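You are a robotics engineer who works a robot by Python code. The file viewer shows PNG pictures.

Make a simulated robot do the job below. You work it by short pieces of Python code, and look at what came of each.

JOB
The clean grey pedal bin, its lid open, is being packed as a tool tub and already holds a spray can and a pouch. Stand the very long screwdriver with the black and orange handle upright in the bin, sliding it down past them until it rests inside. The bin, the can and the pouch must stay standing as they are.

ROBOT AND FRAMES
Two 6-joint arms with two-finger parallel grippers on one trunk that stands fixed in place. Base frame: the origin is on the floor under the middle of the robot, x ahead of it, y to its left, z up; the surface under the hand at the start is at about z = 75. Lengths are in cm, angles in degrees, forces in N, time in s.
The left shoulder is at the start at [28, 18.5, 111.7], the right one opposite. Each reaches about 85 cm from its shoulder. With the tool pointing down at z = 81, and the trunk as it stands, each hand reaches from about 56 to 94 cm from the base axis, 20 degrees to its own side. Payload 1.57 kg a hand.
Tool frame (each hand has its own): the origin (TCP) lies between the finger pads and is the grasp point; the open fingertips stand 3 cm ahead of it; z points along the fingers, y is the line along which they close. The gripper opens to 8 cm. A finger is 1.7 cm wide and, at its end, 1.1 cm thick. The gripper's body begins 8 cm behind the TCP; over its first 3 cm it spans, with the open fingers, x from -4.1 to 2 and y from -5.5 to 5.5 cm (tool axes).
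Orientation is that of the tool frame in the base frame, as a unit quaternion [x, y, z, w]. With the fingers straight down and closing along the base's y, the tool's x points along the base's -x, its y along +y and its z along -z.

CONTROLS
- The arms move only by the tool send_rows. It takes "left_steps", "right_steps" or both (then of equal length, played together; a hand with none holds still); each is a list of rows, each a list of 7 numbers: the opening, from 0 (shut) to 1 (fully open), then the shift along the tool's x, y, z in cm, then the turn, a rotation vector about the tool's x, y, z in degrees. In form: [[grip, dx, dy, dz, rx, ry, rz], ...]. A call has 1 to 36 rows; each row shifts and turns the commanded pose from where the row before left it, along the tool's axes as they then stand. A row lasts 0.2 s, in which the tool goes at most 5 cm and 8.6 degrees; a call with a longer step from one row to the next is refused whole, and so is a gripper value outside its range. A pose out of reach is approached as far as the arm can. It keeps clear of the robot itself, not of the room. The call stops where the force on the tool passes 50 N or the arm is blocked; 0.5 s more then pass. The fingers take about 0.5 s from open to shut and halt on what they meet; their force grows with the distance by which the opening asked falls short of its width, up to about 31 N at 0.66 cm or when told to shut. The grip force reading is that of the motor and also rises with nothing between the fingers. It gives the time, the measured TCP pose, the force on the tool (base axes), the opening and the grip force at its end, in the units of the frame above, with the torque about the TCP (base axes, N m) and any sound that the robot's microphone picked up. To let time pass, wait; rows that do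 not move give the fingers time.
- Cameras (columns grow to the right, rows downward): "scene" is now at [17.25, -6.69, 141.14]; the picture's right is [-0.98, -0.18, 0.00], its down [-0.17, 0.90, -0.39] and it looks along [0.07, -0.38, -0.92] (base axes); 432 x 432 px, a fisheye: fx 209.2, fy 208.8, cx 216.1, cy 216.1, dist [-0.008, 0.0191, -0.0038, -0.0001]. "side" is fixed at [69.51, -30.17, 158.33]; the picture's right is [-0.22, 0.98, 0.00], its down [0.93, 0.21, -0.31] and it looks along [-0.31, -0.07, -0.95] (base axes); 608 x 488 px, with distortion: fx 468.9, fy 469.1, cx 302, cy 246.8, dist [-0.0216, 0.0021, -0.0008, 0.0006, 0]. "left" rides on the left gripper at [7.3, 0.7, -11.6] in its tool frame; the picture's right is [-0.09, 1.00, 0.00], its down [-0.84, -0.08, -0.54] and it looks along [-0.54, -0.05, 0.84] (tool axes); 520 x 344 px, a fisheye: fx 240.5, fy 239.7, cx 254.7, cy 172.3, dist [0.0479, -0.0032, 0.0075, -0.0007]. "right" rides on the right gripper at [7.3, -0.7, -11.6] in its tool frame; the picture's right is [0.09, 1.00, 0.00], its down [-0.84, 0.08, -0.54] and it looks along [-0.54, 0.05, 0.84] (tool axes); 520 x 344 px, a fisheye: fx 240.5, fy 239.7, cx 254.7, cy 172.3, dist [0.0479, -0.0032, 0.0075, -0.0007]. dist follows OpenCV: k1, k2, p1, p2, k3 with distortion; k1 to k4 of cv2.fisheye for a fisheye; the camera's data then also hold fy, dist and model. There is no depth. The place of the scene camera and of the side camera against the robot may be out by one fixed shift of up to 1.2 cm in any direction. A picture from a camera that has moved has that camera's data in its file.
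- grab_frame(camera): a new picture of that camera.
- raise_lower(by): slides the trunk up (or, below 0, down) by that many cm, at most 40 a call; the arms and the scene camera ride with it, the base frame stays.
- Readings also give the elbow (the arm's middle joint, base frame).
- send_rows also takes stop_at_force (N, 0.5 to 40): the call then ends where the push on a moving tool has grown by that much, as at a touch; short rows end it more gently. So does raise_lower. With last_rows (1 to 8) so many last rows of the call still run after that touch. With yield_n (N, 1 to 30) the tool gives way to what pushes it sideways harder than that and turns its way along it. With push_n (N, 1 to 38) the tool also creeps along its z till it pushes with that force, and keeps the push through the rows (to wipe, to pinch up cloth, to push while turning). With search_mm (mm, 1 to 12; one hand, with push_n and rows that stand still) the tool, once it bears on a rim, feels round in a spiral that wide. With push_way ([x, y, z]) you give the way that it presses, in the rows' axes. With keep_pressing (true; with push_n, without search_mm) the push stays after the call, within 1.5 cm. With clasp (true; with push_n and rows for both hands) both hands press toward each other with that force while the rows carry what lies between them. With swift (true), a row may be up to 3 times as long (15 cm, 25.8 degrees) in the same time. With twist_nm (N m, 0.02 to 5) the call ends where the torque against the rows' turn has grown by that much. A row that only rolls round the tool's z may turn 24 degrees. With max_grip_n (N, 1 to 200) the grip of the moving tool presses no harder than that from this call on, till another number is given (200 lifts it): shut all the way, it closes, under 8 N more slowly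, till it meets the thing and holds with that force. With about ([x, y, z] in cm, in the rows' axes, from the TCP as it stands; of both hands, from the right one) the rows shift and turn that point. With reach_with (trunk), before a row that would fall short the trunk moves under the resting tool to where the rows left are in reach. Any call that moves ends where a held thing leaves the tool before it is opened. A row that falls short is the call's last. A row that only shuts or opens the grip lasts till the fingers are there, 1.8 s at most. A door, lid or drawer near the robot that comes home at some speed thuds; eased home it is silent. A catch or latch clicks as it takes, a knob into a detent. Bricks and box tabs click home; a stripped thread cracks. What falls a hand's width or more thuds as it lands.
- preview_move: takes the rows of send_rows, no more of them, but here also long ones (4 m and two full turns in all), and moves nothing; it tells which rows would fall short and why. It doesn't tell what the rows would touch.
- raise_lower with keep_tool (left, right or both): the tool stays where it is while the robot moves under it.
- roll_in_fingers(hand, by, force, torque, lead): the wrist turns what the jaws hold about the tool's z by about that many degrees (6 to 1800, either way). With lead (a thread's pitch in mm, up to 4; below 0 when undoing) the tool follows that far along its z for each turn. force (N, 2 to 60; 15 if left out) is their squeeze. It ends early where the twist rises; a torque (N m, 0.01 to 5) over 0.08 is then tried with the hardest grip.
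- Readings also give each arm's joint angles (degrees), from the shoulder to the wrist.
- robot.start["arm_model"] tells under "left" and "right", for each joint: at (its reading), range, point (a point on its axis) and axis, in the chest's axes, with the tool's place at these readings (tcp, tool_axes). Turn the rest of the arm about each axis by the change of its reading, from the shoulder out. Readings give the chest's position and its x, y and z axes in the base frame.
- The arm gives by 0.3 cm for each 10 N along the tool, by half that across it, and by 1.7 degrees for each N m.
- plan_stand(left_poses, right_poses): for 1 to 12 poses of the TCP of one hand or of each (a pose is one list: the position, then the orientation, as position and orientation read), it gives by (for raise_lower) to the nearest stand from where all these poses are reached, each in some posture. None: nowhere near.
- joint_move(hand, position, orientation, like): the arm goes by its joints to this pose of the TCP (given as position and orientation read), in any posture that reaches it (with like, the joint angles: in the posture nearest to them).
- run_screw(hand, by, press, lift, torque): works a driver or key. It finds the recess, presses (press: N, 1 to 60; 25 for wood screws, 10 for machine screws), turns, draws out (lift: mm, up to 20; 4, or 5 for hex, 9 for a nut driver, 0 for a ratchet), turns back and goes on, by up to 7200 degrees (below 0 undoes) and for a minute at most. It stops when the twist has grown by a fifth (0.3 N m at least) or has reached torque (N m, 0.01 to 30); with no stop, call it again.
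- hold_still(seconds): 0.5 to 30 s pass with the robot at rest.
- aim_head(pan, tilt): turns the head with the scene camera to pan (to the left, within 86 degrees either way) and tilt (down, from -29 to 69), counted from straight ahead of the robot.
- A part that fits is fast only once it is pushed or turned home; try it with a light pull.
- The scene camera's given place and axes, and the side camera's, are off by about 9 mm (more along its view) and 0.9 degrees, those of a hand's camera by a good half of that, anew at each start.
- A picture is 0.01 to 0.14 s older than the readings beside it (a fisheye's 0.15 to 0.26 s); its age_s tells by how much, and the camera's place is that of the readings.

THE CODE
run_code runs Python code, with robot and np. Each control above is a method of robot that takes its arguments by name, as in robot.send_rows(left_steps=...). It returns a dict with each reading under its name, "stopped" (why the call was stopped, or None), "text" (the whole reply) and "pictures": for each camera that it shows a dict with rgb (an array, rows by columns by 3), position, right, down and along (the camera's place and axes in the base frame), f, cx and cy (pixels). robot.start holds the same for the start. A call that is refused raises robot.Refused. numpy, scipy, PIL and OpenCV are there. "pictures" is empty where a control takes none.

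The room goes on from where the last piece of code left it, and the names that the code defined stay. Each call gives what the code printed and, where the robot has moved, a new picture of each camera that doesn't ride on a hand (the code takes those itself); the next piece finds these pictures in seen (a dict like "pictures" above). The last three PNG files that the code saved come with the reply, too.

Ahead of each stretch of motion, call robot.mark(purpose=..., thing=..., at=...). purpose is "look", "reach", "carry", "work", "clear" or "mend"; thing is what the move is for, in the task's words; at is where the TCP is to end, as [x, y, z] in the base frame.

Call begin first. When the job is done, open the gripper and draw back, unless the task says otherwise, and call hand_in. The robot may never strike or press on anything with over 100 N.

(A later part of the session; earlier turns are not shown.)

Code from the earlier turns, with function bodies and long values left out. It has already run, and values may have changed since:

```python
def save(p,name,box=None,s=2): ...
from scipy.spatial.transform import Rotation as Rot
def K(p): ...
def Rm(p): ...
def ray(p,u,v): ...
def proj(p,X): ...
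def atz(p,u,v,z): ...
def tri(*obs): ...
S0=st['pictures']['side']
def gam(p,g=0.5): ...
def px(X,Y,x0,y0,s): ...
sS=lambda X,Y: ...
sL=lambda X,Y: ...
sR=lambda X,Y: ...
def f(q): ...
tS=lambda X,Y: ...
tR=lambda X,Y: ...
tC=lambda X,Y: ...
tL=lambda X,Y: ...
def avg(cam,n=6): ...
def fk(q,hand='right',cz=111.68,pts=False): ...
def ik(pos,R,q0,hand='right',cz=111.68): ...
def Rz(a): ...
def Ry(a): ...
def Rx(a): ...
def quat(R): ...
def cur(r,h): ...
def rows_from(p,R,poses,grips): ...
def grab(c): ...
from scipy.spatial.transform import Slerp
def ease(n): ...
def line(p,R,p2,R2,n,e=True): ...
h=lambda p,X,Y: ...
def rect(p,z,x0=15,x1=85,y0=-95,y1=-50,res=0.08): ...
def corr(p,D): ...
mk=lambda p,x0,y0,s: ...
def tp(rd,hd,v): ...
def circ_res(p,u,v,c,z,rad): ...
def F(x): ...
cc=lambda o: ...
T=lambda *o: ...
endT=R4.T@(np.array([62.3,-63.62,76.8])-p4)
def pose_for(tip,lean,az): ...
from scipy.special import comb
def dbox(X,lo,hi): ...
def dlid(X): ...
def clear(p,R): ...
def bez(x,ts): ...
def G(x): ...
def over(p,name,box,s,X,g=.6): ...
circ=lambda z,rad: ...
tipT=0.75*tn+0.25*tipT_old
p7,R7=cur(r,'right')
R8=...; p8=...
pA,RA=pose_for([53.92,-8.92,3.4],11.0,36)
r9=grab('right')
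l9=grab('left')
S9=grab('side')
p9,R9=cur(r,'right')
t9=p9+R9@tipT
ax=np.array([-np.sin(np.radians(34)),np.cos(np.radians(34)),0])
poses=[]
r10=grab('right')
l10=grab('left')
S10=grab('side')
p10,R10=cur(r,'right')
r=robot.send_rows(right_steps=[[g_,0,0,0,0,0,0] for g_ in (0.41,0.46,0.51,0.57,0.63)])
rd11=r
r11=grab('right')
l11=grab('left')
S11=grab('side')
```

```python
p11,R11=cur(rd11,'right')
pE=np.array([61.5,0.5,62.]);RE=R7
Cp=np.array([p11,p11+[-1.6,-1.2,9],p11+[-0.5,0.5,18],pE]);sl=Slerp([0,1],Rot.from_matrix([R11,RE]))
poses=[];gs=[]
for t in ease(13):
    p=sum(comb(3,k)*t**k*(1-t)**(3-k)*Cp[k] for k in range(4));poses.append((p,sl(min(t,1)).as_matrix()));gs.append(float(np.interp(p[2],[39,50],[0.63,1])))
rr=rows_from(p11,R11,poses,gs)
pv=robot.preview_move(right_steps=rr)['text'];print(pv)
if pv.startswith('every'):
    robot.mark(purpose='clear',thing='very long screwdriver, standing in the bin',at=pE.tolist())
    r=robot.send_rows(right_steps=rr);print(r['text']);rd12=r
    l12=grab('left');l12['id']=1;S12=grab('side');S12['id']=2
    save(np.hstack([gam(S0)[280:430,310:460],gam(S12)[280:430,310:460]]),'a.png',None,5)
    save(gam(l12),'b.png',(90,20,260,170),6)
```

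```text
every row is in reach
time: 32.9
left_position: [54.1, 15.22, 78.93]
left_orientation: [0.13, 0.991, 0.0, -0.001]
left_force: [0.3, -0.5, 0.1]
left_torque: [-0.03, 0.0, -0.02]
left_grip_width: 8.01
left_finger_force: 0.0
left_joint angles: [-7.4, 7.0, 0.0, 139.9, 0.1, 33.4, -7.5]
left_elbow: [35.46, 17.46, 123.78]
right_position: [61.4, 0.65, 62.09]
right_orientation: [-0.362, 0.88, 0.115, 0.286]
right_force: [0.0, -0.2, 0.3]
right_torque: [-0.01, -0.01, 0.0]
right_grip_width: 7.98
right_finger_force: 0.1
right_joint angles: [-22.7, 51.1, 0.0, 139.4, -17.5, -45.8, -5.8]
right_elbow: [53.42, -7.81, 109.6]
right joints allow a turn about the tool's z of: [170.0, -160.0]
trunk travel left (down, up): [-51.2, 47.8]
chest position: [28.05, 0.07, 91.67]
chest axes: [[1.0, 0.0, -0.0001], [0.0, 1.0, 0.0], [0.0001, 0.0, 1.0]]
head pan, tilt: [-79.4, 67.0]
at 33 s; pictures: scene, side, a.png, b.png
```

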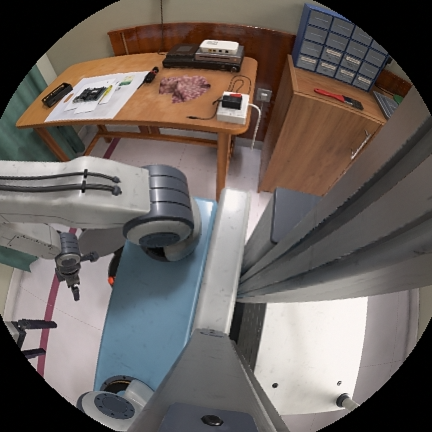

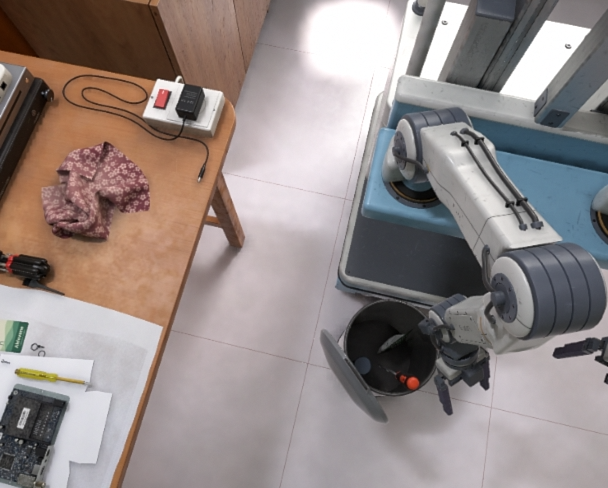

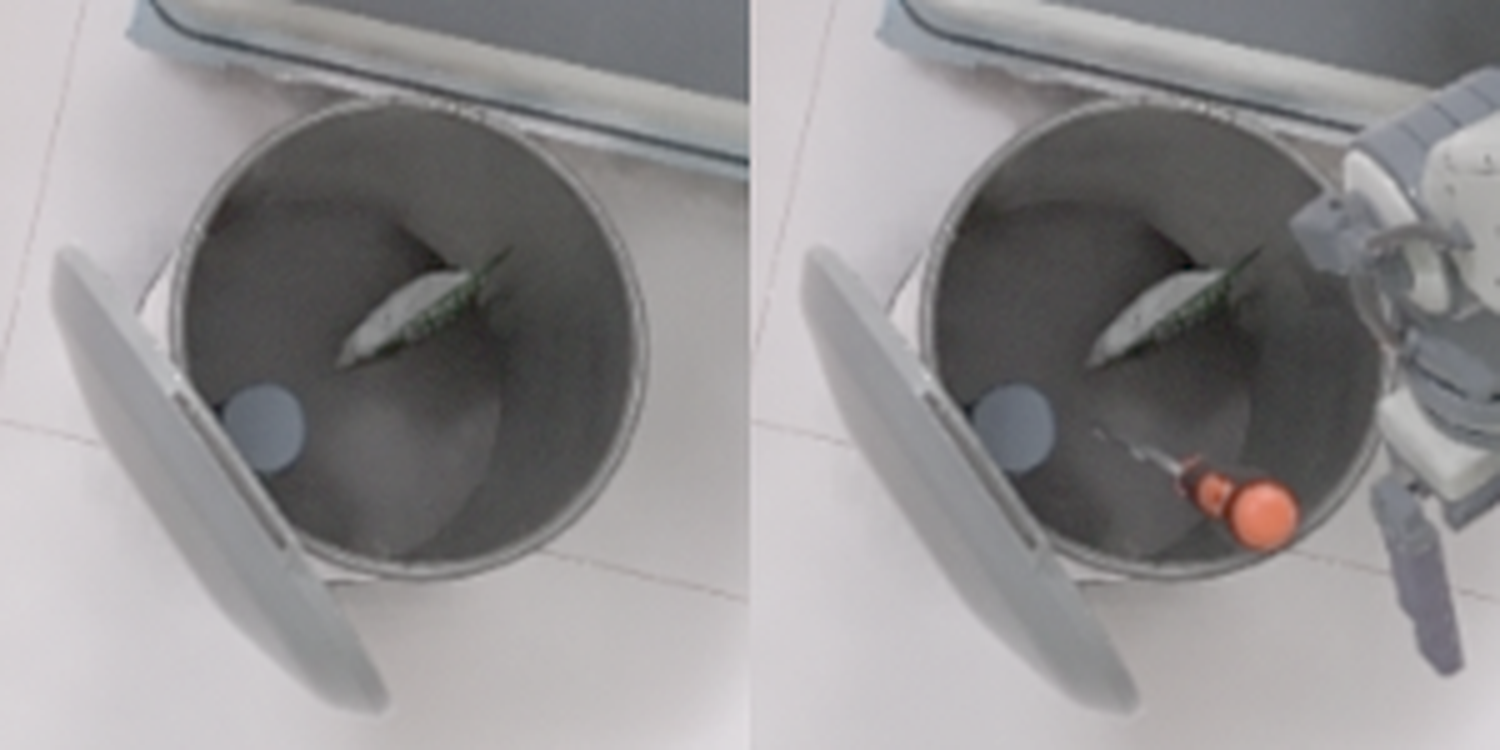

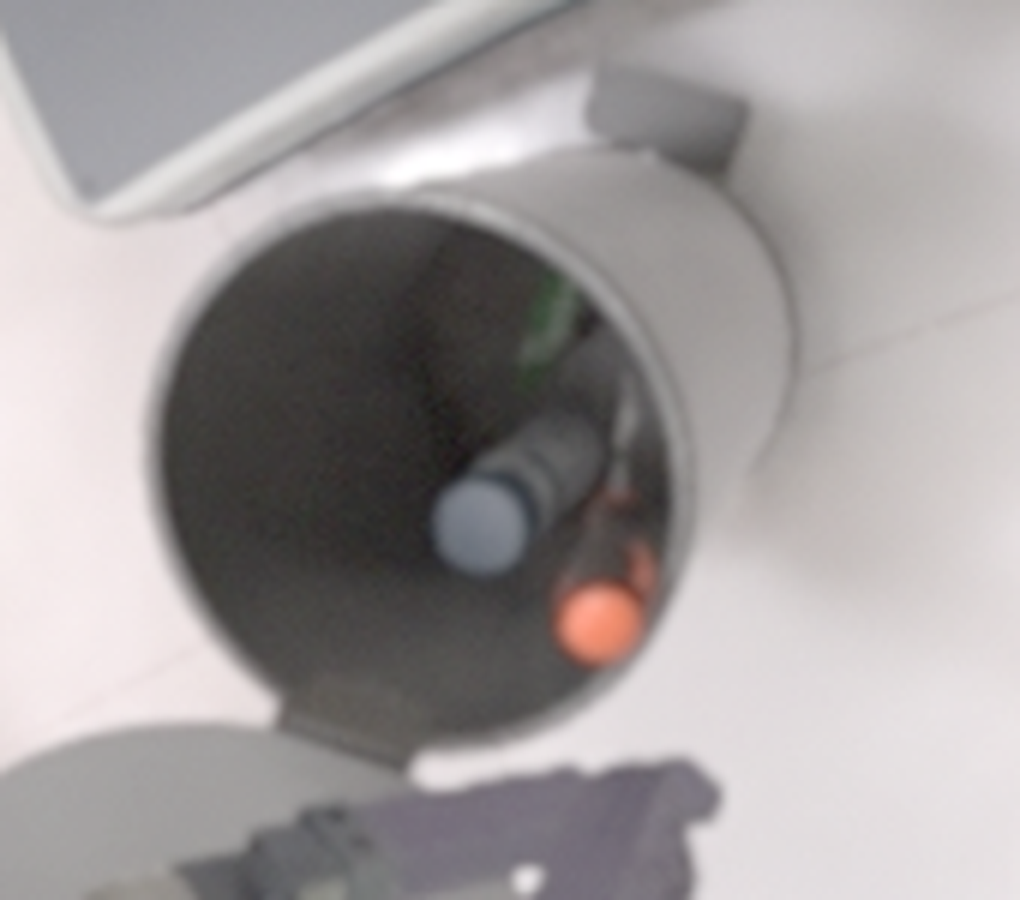

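Request:
hand_in()

```text
Handed in.
```

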